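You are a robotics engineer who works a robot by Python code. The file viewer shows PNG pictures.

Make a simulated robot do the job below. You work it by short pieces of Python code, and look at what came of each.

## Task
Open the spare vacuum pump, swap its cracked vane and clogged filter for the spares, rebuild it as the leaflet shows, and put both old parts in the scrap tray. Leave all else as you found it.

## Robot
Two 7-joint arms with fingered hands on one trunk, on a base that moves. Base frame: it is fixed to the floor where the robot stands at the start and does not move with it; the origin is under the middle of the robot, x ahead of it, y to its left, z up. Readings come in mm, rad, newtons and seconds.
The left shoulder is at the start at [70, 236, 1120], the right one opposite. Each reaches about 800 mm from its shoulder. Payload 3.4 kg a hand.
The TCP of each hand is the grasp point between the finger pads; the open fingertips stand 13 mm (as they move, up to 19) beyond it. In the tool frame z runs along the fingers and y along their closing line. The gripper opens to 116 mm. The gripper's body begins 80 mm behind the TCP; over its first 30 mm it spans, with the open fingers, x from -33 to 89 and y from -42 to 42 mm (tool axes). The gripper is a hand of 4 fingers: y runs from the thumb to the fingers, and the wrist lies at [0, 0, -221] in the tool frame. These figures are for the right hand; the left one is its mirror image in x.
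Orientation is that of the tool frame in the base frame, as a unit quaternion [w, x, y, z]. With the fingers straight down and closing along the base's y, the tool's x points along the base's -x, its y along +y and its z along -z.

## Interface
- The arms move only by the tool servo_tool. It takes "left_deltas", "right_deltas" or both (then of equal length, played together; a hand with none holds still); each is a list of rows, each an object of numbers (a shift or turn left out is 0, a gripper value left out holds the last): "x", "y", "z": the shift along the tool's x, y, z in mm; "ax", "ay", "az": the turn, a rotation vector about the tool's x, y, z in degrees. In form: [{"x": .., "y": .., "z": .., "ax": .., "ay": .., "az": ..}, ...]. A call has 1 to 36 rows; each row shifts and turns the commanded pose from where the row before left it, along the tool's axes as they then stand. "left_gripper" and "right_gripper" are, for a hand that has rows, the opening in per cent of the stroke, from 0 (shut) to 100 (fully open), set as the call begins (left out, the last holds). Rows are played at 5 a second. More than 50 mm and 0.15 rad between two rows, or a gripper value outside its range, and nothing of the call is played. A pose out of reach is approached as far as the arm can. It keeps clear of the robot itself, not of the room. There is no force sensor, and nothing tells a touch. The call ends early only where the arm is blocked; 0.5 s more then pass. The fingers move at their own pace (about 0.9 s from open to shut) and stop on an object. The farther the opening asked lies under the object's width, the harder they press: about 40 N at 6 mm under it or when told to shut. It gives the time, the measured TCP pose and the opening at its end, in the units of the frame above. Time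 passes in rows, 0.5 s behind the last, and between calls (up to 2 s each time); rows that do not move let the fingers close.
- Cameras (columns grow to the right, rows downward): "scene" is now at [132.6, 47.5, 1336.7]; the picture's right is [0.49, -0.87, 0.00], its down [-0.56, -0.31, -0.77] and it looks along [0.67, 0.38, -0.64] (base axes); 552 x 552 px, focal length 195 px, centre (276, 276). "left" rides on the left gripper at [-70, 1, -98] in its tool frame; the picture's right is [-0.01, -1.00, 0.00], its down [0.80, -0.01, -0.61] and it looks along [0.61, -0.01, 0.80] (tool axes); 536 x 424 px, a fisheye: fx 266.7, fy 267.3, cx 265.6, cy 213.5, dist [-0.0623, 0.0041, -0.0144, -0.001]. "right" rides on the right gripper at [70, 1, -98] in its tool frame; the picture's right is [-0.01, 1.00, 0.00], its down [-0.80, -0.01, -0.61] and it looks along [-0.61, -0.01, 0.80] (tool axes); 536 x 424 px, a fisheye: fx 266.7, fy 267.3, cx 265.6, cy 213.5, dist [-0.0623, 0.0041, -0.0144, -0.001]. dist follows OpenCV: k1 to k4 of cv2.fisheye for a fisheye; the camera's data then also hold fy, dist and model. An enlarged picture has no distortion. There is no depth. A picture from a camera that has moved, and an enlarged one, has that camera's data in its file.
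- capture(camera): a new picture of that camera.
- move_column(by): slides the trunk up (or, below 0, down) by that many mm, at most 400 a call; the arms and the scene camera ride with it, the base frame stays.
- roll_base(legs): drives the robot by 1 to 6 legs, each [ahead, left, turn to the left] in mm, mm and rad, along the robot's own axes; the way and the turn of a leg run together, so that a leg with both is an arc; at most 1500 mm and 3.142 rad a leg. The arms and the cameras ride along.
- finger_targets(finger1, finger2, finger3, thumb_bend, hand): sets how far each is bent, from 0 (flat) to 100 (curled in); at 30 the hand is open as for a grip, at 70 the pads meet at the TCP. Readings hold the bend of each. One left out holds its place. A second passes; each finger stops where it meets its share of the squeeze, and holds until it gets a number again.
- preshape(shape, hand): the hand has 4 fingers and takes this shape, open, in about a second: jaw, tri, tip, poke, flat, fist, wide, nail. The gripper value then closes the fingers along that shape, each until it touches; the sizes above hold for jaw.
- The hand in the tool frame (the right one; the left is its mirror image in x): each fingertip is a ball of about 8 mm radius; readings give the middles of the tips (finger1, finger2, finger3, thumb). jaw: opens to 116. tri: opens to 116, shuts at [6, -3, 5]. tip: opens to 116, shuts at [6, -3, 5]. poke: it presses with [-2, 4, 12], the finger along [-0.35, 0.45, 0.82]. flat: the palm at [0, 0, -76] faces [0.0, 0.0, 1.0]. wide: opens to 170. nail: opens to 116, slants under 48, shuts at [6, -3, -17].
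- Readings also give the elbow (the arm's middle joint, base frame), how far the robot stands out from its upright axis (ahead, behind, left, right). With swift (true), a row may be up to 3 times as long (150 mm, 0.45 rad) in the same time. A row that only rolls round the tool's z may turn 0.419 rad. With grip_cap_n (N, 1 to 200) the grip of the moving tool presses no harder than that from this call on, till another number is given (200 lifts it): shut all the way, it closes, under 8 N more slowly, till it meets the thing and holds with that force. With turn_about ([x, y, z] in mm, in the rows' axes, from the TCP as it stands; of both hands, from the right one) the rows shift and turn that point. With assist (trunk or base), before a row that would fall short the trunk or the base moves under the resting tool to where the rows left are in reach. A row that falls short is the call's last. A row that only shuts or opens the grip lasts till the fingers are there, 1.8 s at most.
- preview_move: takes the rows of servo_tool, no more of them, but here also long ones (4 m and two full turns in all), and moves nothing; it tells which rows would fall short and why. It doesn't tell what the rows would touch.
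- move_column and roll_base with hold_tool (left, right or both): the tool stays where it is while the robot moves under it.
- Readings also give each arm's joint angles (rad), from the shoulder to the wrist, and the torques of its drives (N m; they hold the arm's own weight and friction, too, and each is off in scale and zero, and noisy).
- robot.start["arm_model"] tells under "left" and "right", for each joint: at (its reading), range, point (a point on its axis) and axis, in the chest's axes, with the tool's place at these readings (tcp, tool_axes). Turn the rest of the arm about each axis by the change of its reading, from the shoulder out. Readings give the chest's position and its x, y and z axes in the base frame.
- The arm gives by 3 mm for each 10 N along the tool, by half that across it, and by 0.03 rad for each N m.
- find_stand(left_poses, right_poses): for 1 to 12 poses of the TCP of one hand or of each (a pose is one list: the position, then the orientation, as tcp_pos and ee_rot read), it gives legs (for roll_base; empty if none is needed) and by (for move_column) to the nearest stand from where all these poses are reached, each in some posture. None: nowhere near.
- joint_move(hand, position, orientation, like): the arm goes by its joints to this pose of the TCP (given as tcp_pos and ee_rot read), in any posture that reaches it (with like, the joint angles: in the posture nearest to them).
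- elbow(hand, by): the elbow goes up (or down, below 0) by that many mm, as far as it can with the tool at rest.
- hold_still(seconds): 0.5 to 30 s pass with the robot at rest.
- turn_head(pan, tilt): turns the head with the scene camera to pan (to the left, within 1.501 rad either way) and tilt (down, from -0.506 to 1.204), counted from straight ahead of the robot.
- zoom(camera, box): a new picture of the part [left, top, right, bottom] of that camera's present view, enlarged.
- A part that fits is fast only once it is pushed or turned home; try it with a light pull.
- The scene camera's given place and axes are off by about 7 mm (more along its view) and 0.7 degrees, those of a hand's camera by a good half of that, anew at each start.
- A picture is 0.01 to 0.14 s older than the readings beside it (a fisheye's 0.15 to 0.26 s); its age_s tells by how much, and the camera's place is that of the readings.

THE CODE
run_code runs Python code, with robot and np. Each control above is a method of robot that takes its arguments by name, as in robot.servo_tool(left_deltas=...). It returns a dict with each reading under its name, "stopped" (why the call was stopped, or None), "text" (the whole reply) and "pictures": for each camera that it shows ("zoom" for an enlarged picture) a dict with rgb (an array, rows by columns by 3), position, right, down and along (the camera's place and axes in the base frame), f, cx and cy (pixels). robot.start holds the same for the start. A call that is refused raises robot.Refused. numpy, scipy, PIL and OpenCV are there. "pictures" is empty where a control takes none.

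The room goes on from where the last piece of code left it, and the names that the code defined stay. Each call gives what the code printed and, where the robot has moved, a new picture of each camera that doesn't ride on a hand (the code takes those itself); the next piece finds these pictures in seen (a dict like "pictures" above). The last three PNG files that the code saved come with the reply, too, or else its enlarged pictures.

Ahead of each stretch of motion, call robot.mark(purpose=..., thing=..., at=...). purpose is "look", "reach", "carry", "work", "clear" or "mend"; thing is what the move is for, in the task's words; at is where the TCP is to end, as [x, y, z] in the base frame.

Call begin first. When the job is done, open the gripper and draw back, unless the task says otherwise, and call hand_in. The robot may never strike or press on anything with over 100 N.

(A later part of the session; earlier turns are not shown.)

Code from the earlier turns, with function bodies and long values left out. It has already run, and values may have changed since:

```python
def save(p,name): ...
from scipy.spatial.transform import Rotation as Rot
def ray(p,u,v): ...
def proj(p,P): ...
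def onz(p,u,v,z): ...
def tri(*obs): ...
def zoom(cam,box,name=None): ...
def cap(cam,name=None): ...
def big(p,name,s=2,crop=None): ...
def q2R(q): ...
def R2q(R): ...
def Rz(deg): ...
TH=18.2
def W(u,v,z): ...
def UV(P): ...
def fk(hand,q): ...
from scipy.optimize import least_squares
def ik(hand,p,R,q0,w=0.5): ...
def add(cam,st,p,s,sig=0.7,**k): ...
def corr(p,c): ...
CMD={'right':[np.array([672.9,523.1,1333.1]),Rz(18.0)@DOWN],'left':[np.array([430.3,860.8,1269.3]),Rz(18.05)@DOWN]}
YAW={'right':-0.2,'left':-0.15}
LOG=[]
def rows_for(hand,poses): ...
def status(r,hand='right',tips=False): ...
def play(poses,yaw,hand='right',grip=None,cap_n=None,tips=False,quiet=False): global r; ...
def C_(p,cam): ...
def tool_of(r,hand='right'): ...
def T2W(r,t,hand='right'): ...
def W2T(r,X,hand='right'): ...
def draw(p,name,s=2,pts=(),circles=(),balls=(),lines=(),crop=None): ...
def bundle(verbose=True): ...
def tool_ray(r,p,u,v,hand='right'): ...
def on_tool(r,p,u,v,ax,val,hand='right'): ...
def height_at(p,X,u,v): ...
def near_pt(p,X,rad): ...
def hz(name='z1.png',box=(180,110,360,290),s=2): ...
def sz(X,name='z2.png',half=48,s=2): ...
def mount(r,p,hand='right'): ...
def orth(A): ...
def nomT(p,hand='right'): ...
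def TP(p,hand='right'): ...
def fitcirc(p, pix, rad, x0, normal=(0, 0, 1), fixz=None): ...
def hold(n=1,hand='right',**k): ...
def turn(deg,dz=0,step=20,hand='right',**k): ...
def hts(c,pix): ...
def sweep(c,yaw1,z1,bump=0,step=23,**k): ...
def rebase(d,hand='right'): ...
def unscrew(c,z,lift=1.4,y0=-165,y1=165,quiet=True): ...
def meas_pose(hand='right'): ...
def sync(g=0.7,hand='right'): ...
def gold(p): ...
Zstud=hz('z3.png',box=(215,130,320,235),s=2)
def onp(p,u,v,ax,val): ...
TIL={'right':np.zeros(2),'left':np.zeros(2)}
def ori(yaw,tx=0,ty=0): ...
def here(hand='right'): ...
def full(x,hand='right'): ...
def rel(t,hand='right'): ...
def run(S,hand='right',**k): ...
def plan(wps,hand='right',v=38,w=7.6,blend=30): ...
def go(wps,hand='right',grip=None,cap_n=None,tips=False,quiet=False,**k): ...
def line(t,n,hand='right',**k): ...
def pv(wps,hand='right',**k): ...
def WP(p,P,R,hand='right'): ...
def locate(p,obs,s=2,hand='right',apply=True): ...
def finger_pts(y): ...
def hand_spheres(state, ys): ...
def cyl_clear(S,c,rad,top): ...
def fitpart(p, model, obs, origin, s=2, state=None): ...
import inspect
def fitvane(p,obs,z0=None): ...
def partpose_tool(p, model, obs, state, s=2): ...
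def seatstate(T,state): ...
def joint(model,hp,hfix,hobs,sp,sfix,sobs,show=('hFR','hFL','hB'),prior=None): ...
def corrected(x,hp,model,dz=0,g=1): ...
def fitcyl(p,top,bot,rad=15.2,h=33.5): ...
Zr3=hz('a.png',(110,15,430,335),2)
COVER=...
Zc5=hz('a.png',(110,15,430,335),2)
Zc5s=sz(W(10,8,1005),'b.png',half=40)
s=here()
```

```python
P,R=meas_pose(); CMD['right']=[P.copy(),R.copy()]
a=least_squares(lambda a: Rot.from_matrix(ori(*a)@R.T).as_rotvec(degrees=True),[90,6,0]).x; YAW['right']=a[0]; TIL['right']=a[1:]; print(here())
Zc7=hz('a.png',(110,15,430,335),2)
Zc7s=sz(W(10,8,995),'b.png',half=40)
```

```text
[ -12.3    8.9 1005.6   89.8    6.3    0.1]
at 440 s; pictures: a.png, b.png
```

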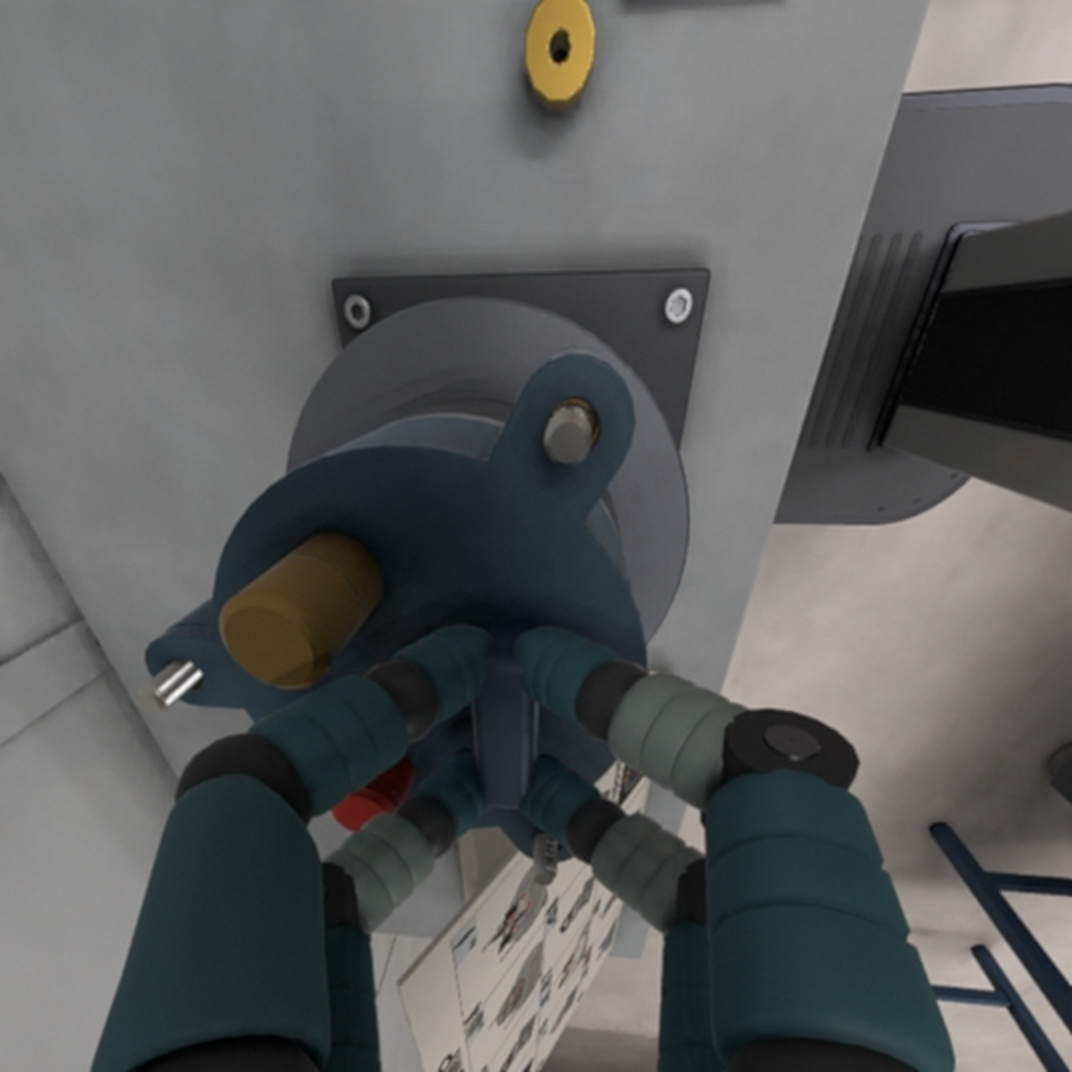

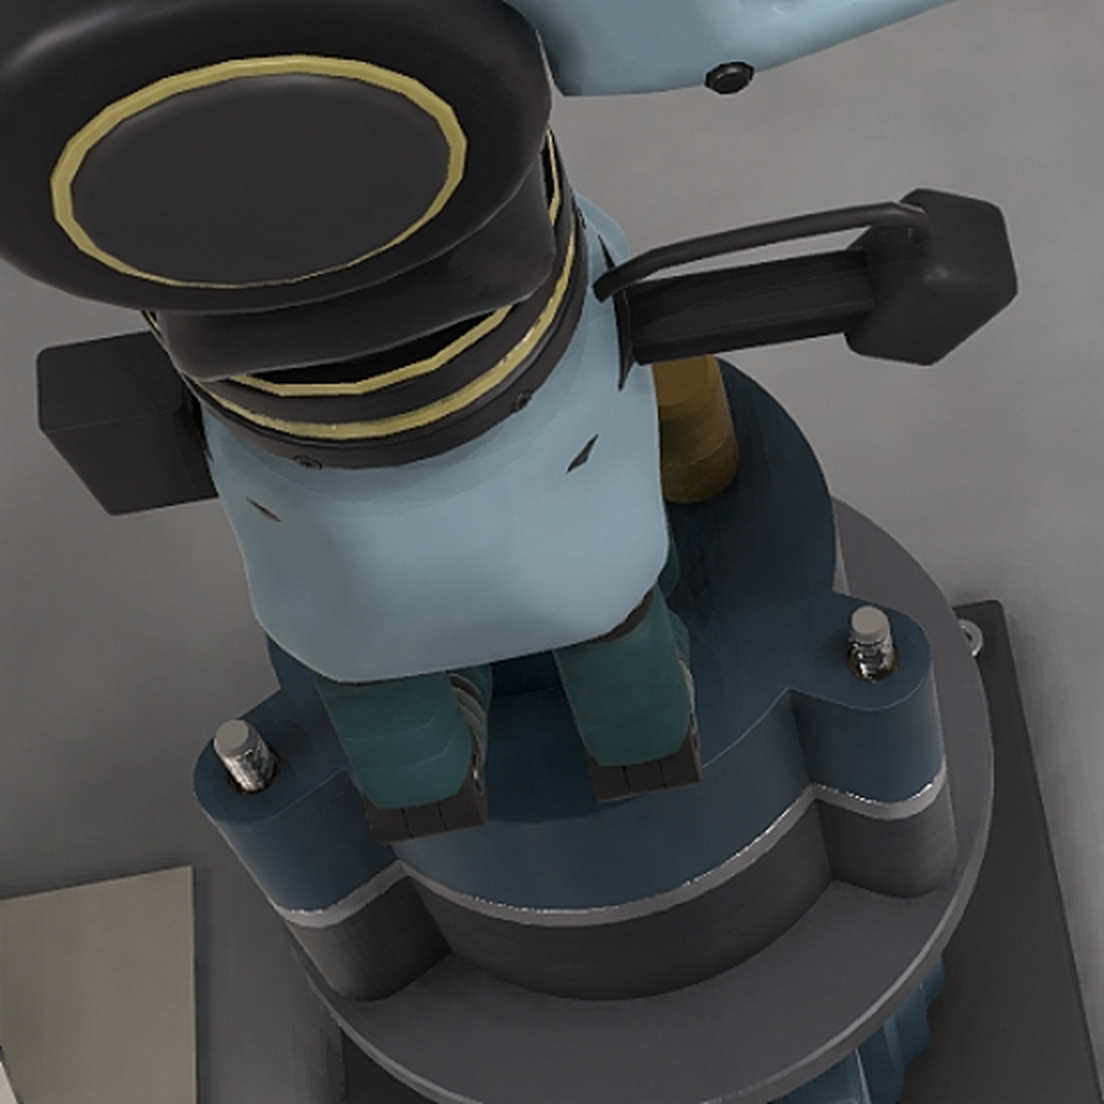

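```python
robot.mark(purpose='clear',thing='cover',at=W(-14,8,1045).tolist())
s=here(); r=run([s+np.array([-du,0,dz,0,0,0]) for du,dz in ((0,0),(0,0.3),(0.4,0.6),(0.8,1),(1.2,1.2),(1.2,1.5))],grip=19,tips=True)
Zc8=hz('a.png',(185,115,350,280),2)
big(Zstud,'b.png',2)
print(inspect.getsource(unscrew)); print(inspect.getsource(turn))
for e in LOG[:75]:
    u=UV(e[1])
    if u[2]>990 and u[2]<1045: print(u,e[2],e[3]['time'],e[3]['right_grip_width'],UV(np.array(e[3]['right_tcp_pos'])),e[3]['right_joint torques'],e[3]['right_joint angles'][6])
```

```text
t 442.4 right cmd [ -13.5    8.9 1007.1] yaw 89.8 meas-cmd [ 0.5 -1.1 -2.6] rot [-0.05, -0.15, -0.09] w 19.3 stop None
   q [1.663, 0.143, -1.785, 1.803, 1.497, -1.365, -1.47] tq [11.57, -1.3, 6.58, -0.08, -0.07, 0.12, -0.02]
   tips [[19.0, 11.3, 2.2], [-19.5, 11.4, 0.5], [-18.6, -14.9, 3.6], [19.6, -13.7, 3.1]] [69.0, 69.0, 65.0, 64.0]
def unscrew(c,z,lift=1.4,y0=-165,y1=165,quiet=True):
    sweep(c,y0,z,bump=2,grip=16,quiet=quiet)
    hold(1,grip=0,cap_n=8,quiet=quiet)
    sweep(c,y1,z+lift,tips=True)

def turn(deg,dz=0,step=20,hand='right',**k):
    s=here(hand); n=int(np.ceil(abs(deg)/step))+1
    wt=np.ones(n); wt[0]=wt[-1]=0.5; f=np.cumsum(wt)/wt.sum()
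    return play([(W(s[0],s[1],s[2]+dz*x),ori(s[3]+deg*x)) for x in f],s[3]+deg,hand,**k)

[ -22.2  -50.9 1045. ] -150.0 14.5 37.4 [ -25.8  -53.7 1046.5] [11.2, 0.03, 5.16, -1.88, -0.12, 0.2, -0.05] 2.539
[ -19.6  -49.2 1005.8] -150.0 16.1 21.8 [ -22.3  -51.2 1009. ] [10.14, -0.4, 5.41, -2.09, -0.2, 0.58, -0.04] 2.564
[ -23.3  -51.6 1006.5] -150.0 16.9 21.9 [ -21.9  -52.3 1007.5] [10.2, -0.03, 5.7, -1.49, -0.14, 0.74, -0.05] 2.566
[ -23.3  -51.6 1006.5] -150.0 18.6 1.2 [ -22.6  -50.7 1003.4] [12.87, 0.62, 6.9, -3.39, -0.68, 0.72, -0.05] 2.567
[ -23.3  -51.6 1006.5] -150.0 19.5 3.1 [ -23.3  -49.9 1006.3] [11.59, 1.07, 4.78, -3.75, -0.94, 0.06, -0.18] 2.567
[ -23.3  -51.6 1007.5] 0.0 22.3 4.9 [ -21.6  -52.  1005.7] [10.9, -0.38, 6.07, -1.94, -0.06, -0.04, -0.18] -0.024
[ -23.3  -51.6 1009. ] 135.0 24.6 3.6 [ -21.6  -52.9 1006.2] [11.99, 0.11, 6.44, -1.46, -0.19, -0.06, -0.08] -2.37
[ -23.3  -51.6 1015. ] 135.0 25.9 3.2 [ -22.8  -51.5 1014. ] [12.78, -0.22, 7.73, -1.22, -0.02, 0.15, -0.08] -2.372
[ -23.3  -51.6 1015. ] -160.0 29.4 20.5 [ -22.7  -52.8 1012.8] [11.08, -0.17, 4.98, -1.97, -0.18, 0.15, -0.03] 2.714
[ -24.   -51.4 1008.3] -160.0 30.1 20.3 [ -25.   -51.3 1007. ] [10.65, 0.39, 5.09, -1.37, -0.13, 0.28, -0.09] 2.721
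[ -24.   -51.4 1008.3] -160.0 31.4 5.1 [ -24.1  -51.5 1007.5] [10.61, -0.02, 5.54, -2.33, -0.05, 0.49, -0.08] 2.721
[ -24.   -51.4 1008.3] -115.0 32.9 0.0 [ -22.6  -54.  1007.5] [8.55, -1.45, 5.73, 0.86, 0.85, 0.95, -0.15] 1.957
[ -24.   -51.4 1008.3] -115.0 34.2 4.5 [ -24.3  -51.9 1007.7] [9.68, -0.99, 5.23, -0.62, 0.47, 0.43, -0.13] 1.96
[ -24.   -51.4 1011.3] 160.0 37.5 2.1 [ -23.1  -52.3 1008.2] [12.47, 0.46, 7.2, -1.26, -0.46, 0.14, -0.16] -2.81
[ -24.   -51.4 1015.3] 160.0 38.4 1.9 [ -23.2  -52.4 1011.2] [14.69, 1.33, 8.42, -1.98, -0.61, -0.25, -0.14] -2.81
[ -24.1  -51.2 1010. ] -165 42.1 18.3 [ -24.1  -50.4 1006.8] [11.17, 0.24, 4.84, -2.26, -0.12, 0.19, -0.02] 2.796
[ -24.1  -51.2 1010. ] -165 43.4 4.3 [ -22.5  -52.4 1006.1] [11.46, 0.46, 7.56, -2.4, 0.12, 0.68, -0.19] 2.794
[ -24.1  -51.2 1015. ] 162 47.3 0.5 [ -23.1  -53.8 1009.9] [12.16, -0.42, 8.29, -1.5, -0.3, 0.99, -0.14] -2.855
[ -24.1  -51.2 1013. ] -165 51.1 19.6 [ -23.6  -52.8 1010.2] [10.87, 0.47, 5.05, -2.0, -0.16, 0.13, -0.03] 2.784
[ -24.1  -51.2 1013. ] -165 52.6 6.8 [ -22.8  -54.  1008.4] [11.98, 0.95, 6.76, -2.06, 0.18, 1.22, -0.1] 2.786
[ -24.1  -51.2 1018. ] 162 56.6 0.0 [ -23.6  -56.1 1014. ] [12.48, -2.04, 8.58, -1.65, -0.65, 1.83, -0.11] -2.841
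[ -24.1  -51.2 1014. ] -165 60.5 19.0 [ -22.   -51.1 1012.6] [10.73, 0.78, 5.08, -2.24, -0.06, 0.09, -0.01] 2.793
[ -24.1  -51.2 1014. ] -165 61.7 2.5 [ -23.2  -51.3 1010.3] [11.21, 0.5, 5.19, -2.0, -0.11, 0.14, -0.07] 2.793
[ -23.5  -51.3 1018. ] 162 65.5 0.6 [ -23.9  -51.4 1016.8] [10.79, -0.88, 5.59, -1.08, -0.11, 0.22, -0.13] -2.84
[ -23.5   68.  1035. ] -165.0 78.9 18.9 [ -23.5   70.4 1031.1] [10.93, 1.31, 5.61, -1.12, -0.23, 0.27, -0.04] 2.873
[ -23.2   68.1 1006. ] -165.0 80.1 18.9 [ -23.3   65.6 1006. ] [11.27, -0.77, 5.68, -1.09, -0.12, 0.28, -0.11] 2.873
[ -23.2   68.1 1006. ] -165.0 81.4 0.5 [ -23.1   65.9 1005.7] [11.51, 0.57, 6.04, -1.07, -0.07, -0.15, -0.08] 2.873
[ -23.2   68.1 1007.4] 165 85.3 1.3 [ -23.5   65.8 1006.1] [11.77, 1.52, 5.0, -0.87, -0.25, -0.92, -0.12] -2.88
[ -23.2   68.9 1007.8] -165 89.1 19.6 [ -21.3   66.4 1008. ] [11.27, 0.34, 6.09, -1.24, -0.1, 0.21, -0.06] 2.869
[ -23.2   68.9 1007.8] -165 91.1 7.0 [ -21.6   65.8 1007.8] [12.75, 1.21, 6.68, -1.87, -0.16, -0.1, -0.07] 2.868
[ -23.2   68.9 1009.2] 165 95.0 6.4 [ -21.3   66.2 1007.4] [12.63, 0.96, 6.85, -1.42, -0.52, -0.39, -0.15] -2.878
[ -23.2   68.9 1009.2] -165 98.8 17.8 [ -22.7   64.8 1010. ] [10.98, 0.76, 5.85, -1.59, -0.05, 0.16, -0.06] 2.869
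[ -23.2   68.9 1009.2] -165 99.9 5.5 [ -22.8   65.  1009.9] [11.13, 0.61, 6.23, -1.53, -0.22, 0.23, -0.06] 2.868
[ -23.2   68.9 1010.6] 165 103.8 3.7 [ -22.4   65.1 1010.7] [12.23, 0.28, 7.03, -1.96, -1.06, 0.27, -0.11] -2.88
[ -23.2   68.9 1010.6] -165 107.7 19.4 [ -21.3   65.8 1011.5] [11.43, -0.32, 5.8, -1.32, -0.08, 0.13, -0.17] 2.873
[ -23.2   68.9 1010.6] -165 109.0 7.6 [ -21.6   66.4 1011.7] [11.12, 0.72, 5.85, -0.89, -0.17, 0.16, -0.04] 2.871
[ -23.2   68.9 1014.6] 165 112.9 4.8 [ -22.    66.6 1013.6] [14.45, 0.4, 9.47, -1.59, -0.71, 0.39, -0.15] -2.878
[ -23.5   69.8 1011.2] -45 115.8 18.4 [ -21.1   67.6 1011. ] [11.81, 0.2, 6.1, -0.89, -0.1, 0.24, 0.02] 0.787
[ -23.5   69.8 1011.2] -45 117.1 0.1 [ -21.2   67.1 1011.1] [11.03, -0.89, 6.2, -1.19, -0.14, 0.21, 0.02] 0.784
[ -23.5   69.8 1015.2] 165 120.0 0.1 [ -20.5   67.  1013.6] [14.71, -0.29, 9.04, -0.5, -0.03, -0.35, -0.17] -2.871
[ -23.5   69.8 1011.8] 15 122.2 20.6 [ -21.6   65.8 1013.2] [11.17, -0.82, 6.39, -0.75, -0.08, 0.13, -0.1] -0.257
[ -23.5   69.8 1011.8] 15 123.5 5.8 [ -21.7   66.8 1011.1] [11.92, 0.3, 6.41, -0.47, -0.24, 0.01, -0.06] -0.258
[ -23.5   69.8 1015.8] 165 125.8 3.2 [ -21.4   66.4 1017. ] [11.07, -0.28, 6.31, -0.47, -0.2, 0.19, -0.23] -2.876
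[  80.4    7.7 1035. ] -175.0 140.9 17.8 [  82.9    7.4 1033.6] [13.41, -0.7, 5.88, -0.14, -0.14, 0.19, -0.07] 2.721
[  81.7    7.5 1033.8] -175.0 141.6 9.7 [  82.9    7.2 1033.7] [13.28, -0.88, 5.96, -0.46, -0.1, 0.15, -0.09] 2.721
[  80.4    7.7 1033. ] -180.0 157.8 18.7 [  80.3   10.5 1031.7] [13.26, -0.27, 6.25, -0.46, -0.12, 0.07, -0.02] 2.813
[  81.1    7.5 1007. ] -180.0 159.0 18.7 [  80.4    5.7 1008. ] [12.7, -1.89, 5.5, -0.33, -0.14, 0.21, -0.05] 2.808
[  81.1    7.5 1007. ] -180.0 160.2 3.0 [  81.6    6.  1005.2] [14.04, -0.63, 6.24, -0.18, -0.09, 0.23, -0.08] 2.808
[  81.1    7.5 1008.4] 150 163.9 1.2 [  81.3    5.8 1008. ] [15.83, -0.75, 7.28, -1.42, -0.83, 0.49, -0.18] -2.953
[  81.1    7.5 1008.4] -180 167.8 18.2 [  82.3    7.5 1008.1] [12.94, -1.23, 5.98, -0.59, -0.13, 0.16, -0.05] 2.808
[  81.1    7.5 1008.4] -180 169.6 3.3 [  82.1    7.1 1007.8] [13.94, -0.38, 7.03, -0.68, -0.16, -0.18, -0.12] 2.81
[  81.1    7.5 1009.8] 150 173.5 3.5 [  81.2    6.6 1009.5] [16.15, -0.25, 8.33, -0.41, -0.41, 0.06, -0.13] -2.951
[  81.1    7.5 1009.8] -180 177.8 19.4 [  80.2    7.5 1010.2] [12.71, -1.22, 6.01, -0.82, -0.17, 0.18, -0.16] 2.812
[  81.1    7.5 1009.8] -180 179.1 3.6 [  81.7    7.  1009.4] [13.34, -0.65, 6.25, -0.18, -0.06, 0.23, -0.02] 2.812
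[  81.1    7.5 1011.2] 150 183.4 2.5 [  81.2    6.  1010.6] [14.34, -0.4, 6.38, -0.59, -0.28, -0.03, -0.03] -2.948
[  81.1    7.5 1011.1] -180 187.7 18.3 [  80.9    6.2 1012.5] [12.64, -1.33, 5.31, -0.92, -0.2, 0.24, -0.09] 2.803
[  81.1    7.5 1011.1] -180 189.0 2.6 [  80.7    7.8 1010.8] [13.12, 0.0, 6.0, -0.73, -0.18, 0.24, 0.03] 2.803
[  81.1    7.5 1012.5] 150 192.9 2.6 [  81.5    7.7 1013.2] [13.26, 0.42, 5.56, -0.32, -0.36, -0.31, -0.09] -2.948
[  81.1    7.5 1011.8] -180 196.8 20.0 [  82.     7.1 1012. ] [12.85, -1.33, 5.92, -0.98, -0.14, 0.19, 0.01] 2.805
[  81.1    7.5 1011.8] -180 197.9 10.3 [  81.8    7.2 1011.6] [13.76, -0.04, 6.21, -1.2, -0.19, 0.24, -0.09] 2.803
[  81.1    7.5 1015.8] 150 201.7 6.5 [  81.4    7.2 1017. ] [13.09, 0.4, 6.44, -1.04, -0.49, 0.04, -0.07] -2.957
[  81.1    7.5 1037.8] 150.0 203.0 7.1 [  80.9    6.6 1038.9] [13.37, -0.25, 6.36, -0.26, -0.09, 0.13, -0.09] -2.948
at 442 s; pictures: scene, a.png, b.png
```

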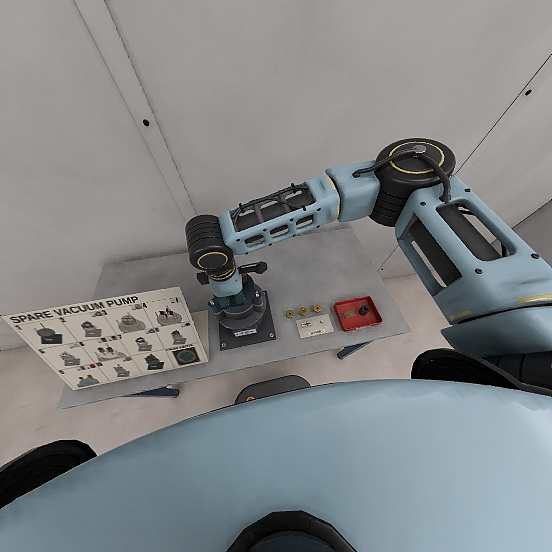

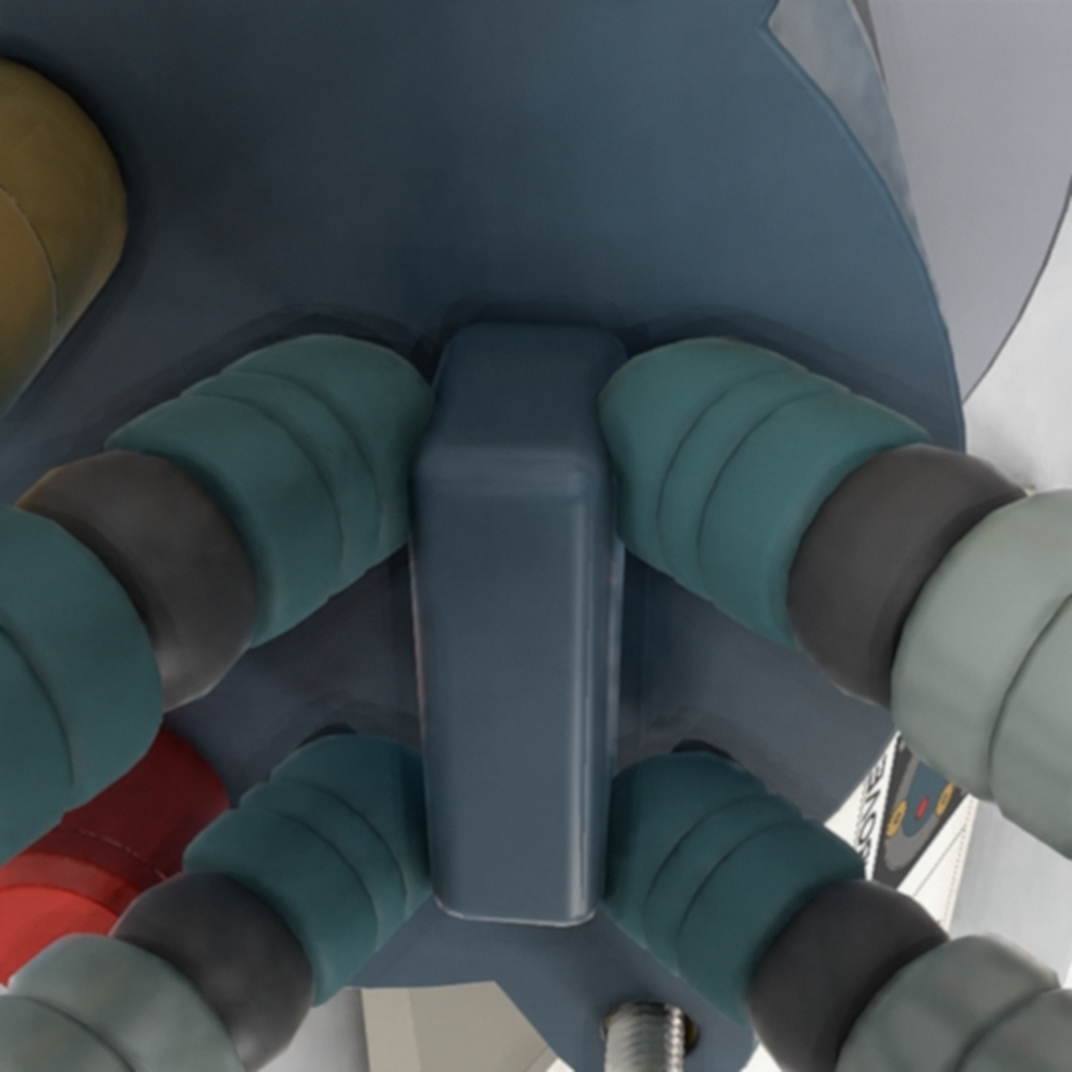

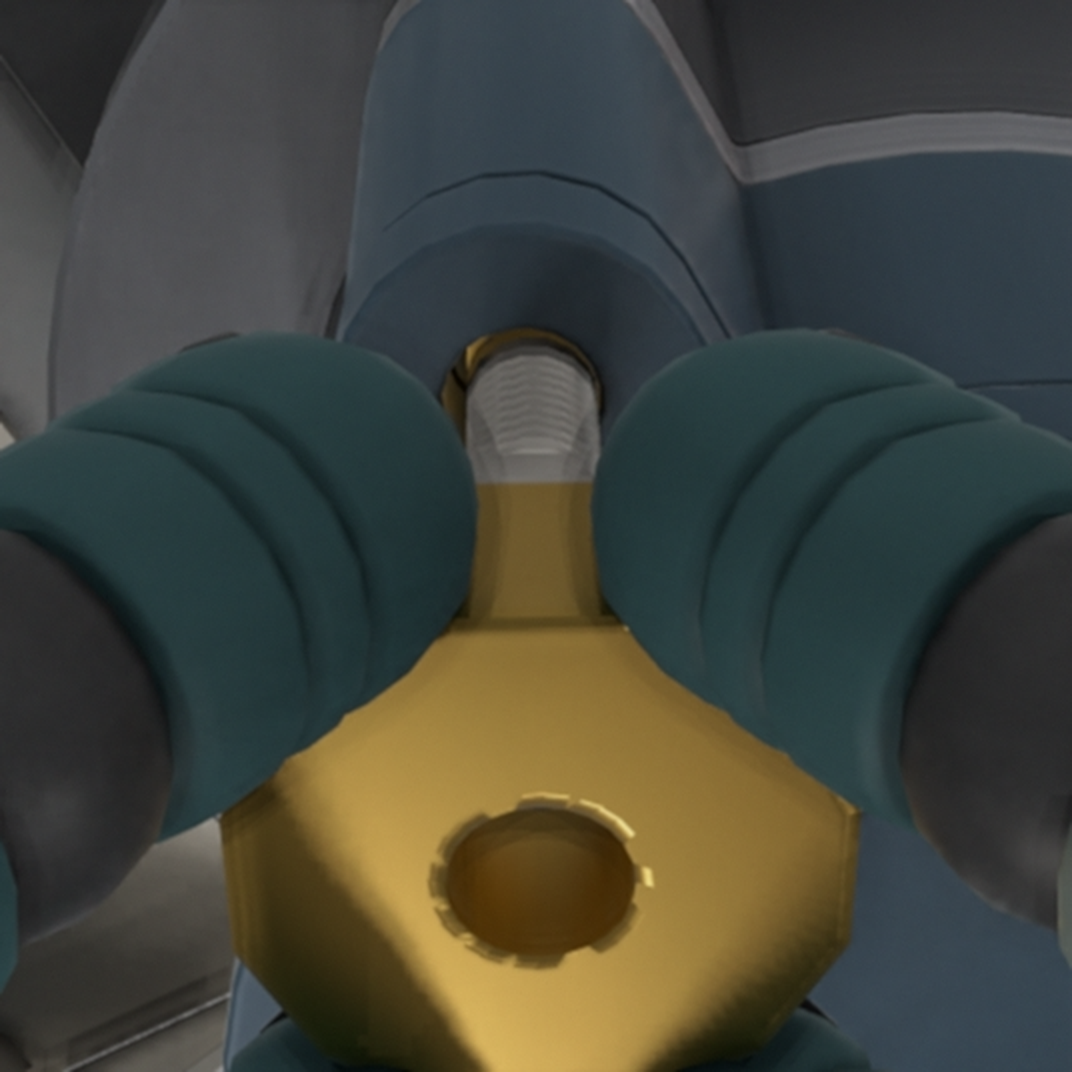

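```python
s=here(); r=run([s+np.array([-du,0,dz,0,0,0]) for du,dz in ((0.2,1.5),(0.5,3),(0.7,4.5),(0.8,6))],tips=True)
sync(0.7)
Zc9=hz('a.png',(185,115,350,280),2)
```

```text
t 443.9 right cmd [ -14.3    8.9 1013.1] yaw 89.8 meas-cmd [-0.   0.1 -0.6] rot [-0.05, -0.15, -0.09] w 19.5 stop None
   q [1.672, 0.148, -1.773, 1.813, 1.508, -1.377, -1.468] tq [11.35, -0.74, 6.55, -0.82, -0.11, 0.03, -0.05]
   tips [[19.0, 11.9, 1.5], [-19.5, 12.0, 2.8], [-18.7, -15.5, 4.2], [19.4, -14.6, 2.9]] [68.0, 68.0, 64.0, 64.0]
   sync [-0.1  0.2 -1.1] [-0.05, -0.1, -0.03]
at 444 s; pictures: scene, a.png
```

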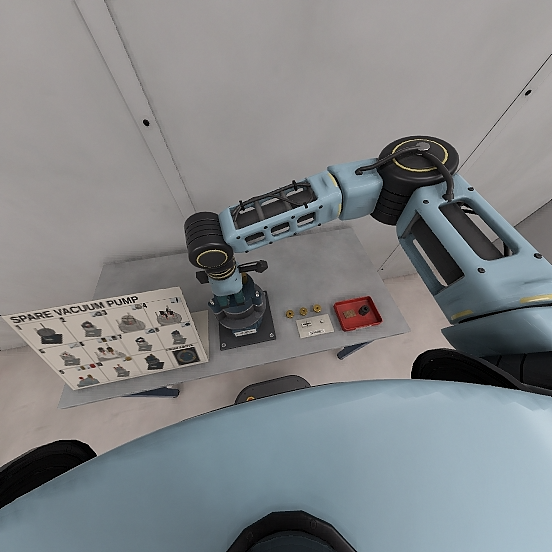

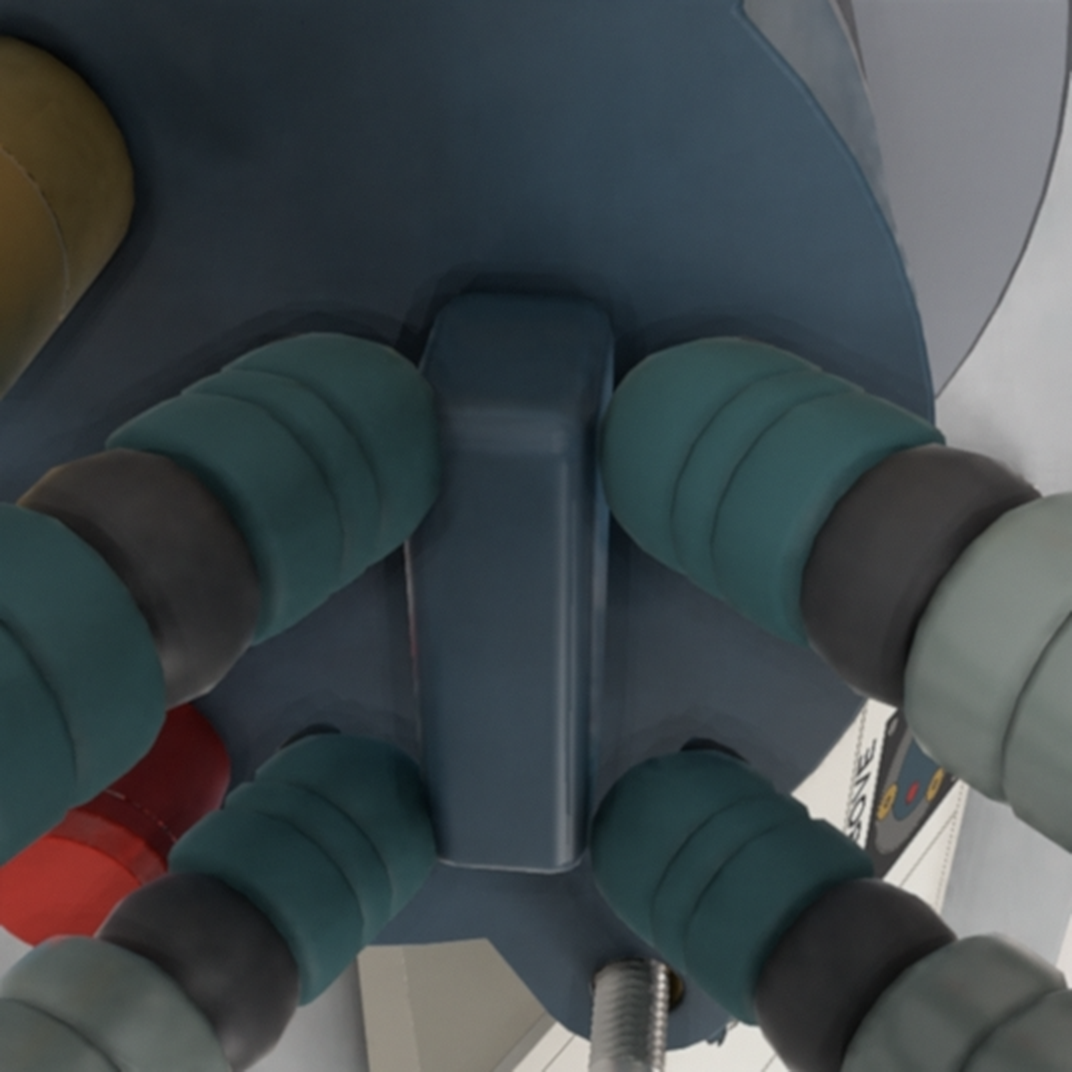

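```python
q=WP(Zc5,W(-13.3,8.3,1030.7),ori(89.8,6.3,0.1)); print('nB',UV(onz(q,562/2,75/2,760)))
q=WP(Zr3,W(27,9,1044.4),ori(0.8,-0.1,0.4)); print('nFL',UV(onz(q,166/2,413/2,760)),'nFR',UV(onz(q,80/2,414/2,760)),'nB',UV(onz(q,249/2,413/2,760)))
r=go([(-15,8.5,1040,90,5,0)],v=20,grip=22,quiet=True)
robot.mark(purpose='reach',thing='brass nut (back)',at=W(-8,-160,759).tolist())
r=go([(-15,0,1064,90,3,0),(-12,-165,1050,90,0,0),(-8.5,-161,880),(-8.5,-161,786)],grip=17,blend=40,tips=True)
Zn0=hz('a.png',(200,110,335,245),2)
Zn0s=sz(W(10,8,995),'b.png',half=40)
```

```text
nB [ -10.3 -161.3  760. ]
nFL [ -10.4 -211.8  760. ] nFR [  -9.8 -267.4  760. ] nB [ -10.4 -158.4  760. ]
t 448.3 right cmd [  -8.5 -161.   786. ] yaw 90.0 meas-cmd [ 0.6 -1.8  0.2] rot [-0.03, -0.16, -0.06] w 20.9 stop None
   q [1.236, 0.555, -2.028, 1.703, 1.138, -1.011, -1.798] tq [10.3, -0.3, 5.27, 1.41, -0.19, 0.27, -0.07]
   tips [[18.5, 16.8, 3.8], [-19.5, 17.6, 5.4], [-18.8, -17.2, 5.7], [19.5, -18.5, 4.1]] [64.0, 64.0, 64.0, 62.0]
at 448 s; pictures: scene, a.png, b.png
```

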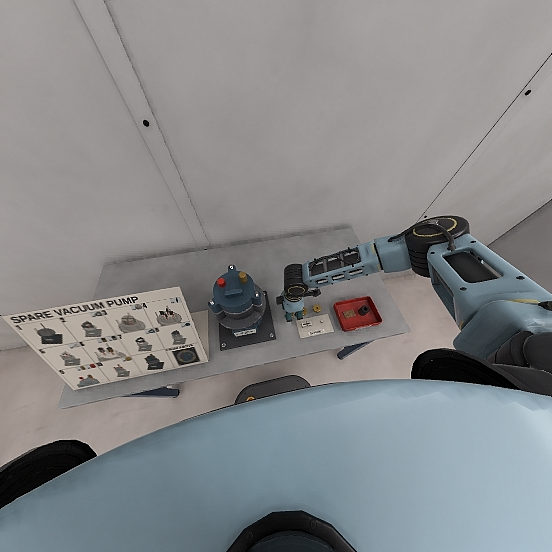

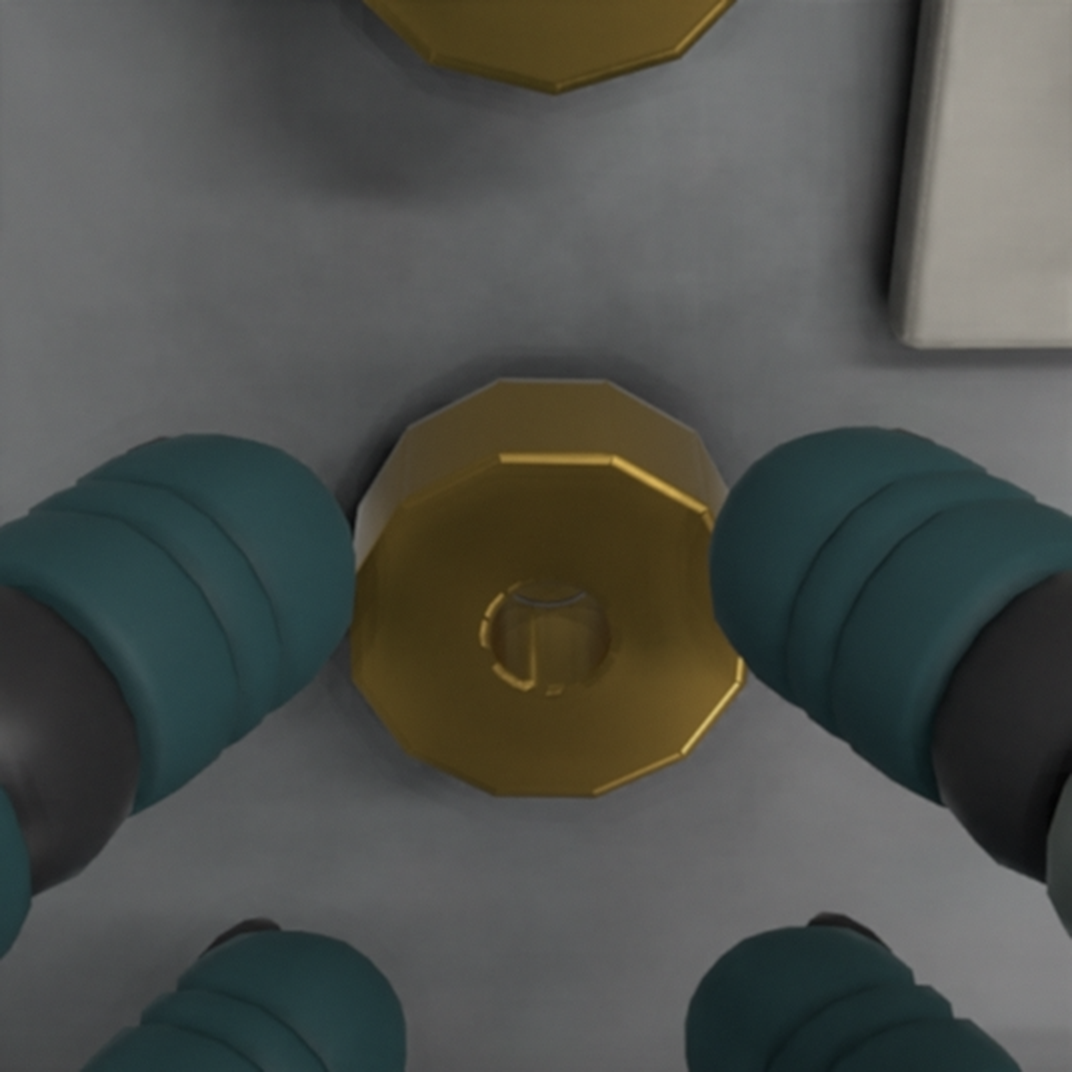

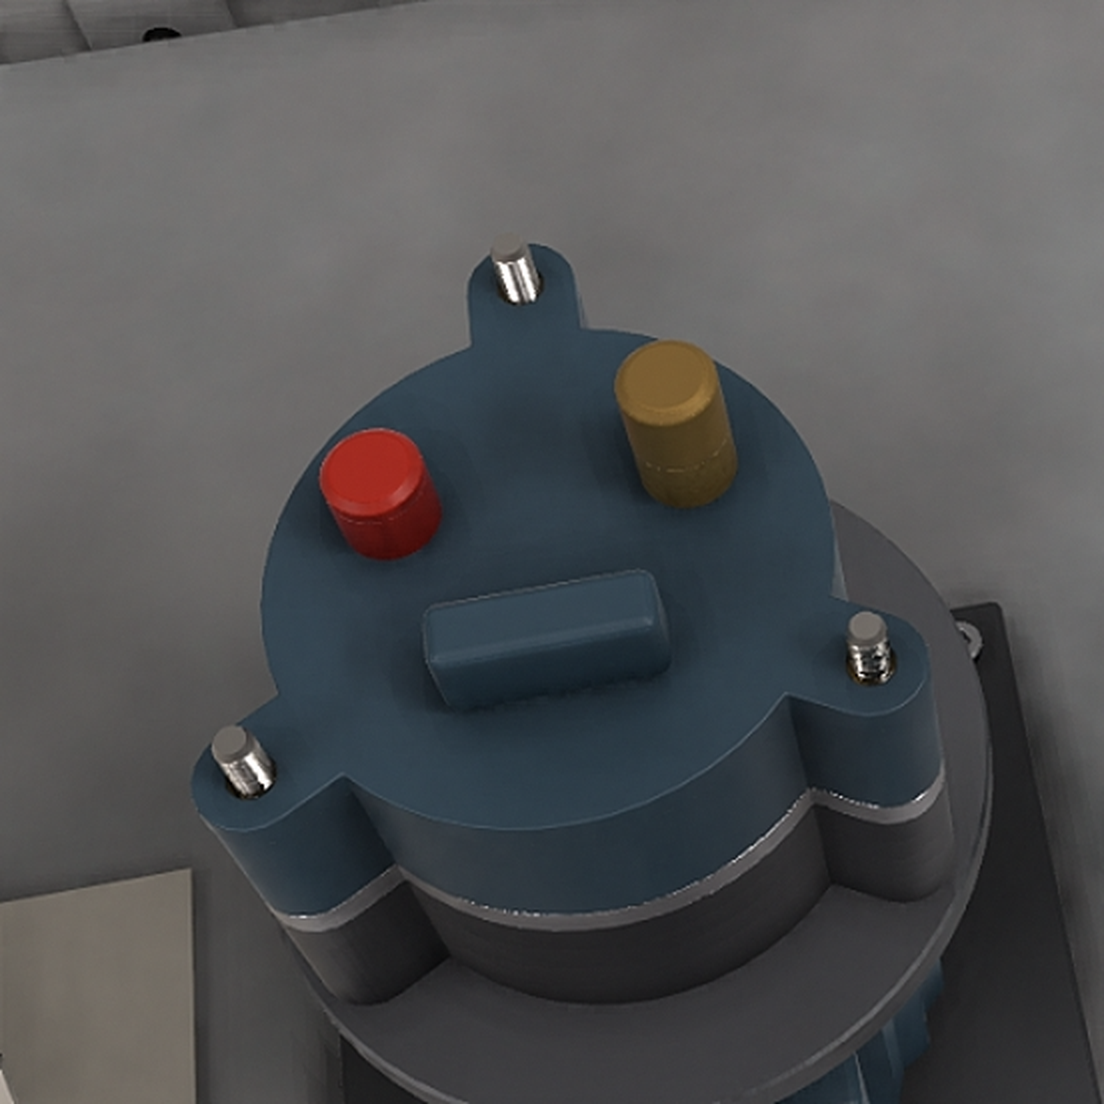

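```python
def nutfit(p,pts):
    c,res=fitcirc(TP(p),np.array(pts)/2,15,(0,0,10)); print('nut',c,res); return c
c=nutfit(Zn0,[(498,455),(614,456),(710,512),(746,683),(685,757),(597,797),(495,795),(408,753),(352,678),(355,583),(402,505)])
d=Rz(-TH)@CMD['right'][1]@(c-np.array([0.8,0.2,-3.0])); print(d, here()[:3]+d)
t=here()[:3]+d*[0.7,0.7,1]; t[2]=np.clip(t[2],758,760)
r=go([(t[0],t[1],780),t],v=12,blend=4)
Zn1=hz('a.png',(200,130,335,265),2)
```

```text
nut [-0.7  1.  27.1] [ 0.1  0.1 -0.1  0.  -0.1  0.  -0.  -0.   0.1 -0.2  0. ]
[ -0.8   1.5 -30.1] [  -9.3 -159.5  755.9]
t 449.6 right cmd [  -9.1 -159.9  758. ] yaw 90.0 meas-cmd [ 0.6 -1.3  0.9] rot [-0.03, -0.16, -0.22] w 20.9 stop None
   q [1.178, 0.513, -2.037, 1.614, 1.117, -0.965, -1.812] tq [10.27, -1.0, 4.53, 0.79, -0.17, 0.21, -0.02]
at 450 s; pictures: scene, a.png
```

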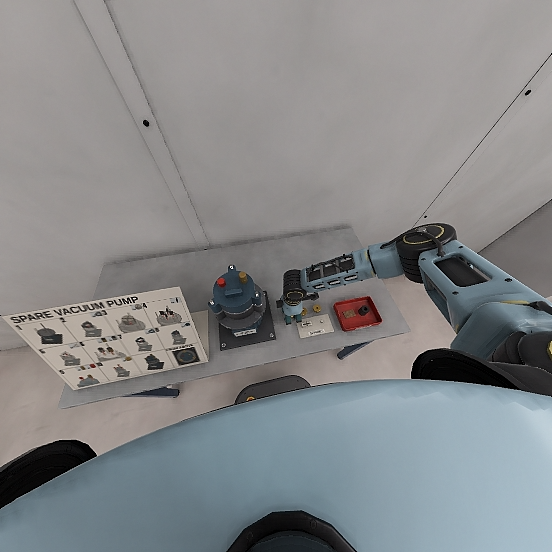

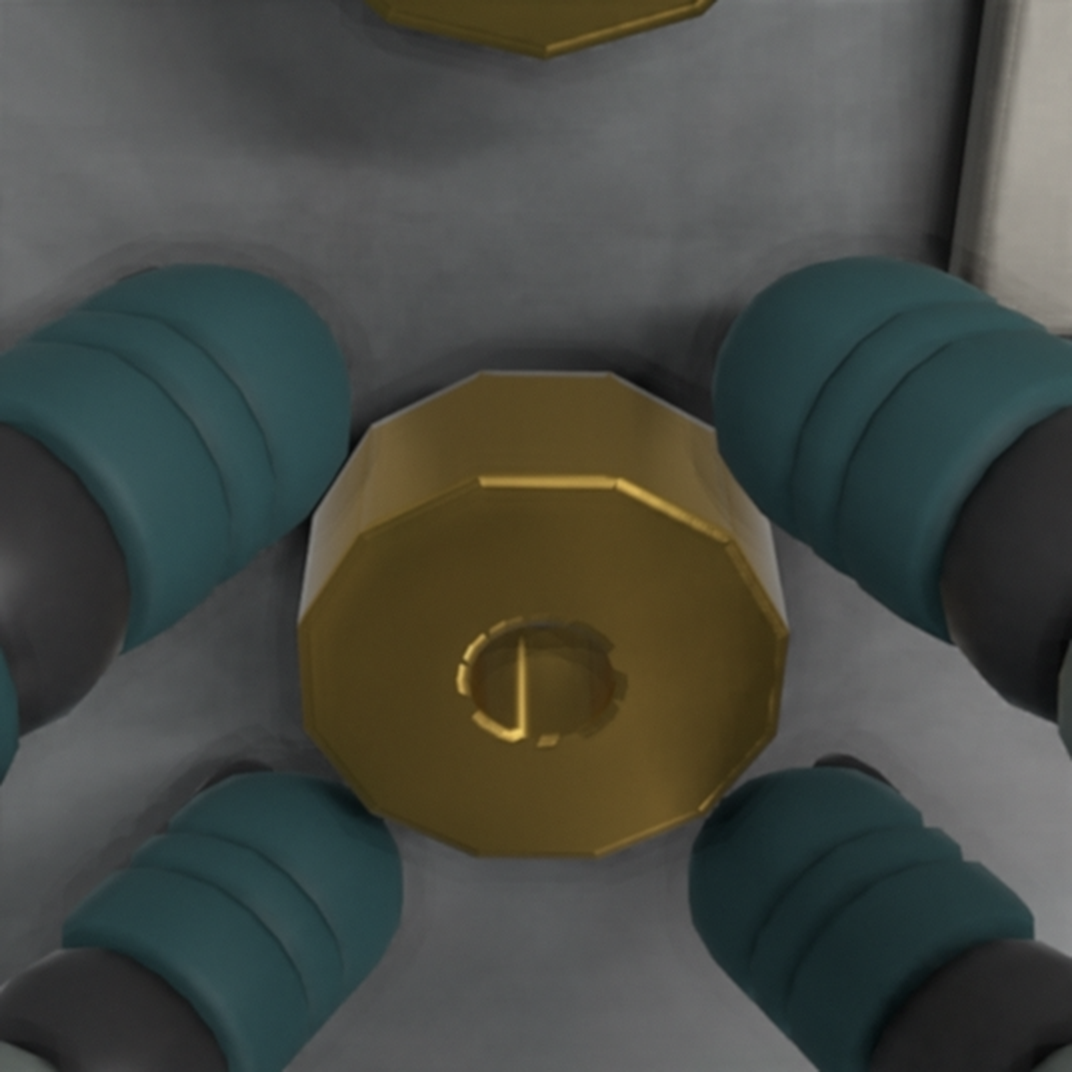

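```python
c=nutfit(Zn1,[(478,477),(620,479),(730,539),(790,634),(779,733),(703,815),(599,857),(476,855),(372,811),(304,729),(298,628),(360,535)])
t=here(); t[2]-=np.clip(c[2]+2.5,0,1.5)
r=run([t]*8,grip=3,cap_n=6,tips=True)
robot.mark(purpose='carry',thing='brass nut (back)',at=W(80.8,7.5,1012).tolist())
r=run([np.r_[t[:2],t[2]+dz,t[3:]] for dz in (2,6,13,24)],tips=True)
Zn2=hz('a.png',(200,130,335,265),2)
```

```text
nut [0.6 0.1 1.1] [-0.  -0.  -0.1  0.1  0.2 -0.1 -0.1 -0.1  0.   0.1  0.  -0.1]
t 451.6 right cmd [  -9.1 -159.9  756.5] yaw 90.0 meas-cmd [-0.1 -0.7 -1.2] rot [-0.03, -0.16, -0.22] w 4.1 stop None
   q [1.173, 0.511, -2.039, 1.607, 1.112, -0.96, -1.812] tq [10.67, -0.18, 5.02, 1.36, -0.14, 0.2, -0.08]
   tips [[19.1, 9.6, 3.9], [-18.5, 8.7, 4.2], [-19.2, -7.6, 4.5], [18.8, -9.8, 4.1]] [69.0, 70.0, 70.0, 68.0]
t 452.9 right cmd [  -9.1 -159.9  780.5] yaw 90.0 meas-cmd [-0.6 -1.1 -3. ] rot [0.04, -0.25, -0.06] w 4.6 stop None
   q [1.215, 0.548, -2.023, 1.686, 1.124, -1.004, -1.798] tq [11.24, -0.57, 5.74, 1.38, 0.0, 0.1, -0.11]
   tips [[19.1, 9.6, 3.9], [-18.5, 8.7, 4.2], [-18.9, -7.0, 4.9], [19.0, -8.8, 4.0]] [69.0, 70.0, 70.0, 68.0]
at 453 s; pictures: scene, a.png
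```

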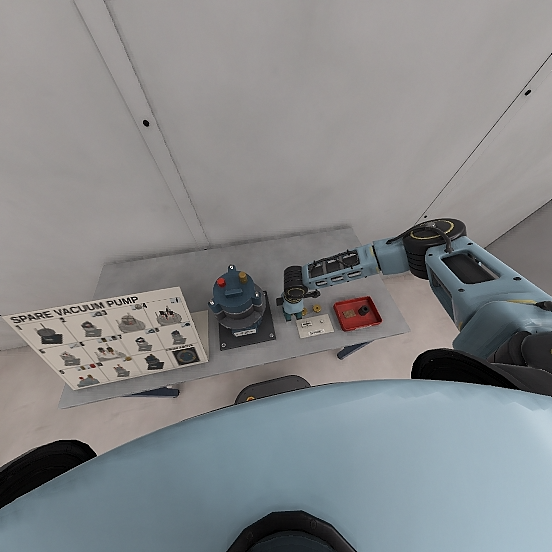

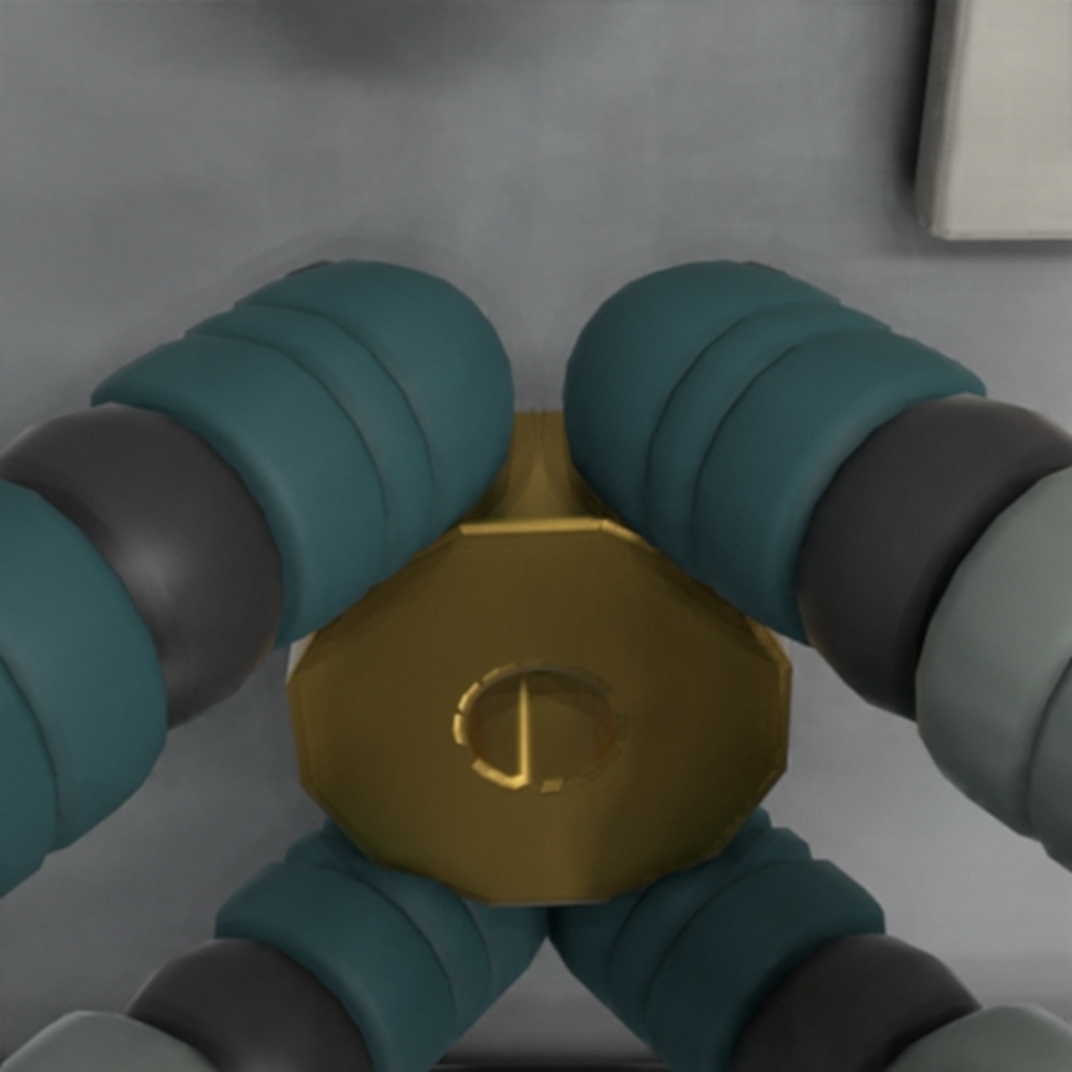

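```python
cn=nutfit(Zn2,[(460,521),(607,518),(792,671),(787,771),(610,902),(484,905),(300,781),(287,683)])
R150=Rz(-TH)@ori(148); t=np.array([80.8,7.5])-(R150@cn)[:2]; print(t)
r=go([(-5,-160,900,100,0,0),(45,-140,1066,125,0,0),(*t,1066,148,0,0),(*t,1040)],blend=42,quiet=True)
r=go([(*t,1026)],v=8,tips=True)
Zn3=hz('a.png',(110,15,430,335),2)
Zn3b=hz('b.png',(200,115,335,250),2)
Zn3s=sz(W(70,8,1005),'c.png',half=24)
```

```text
nut [ 0.8 -0.1 -3.4] [ 0.1 -0.  -0.1  0.1 -0.  -0.   0.  -0. ]
[80.1  7.8]
t 457.5 right cmd [  80.1    7.8 1026. ] yaw 148.0 meas-cmd [ 0.1 -2.2 -1.3] rot [-0.21, 0.1, 0.02] w 4.1 stop None
   q [1.627, 0.075, -1.714, 1.33, 1.658, -1.452, -2.911] tq [13.21, -0.38, 6.42, -0.98, -0.15, 0.16, -0.13]
   tips [[19.1, 8.8, 4.9], [-19.4, 7.2, 3.7], [-18.8, -6.6, 5.0], [19.2, -9.7, 4.3]] [69.0, 71.0, 70.0, 68.0]
at 457 s; pictures: scene, a.png, b.png, c.png
```

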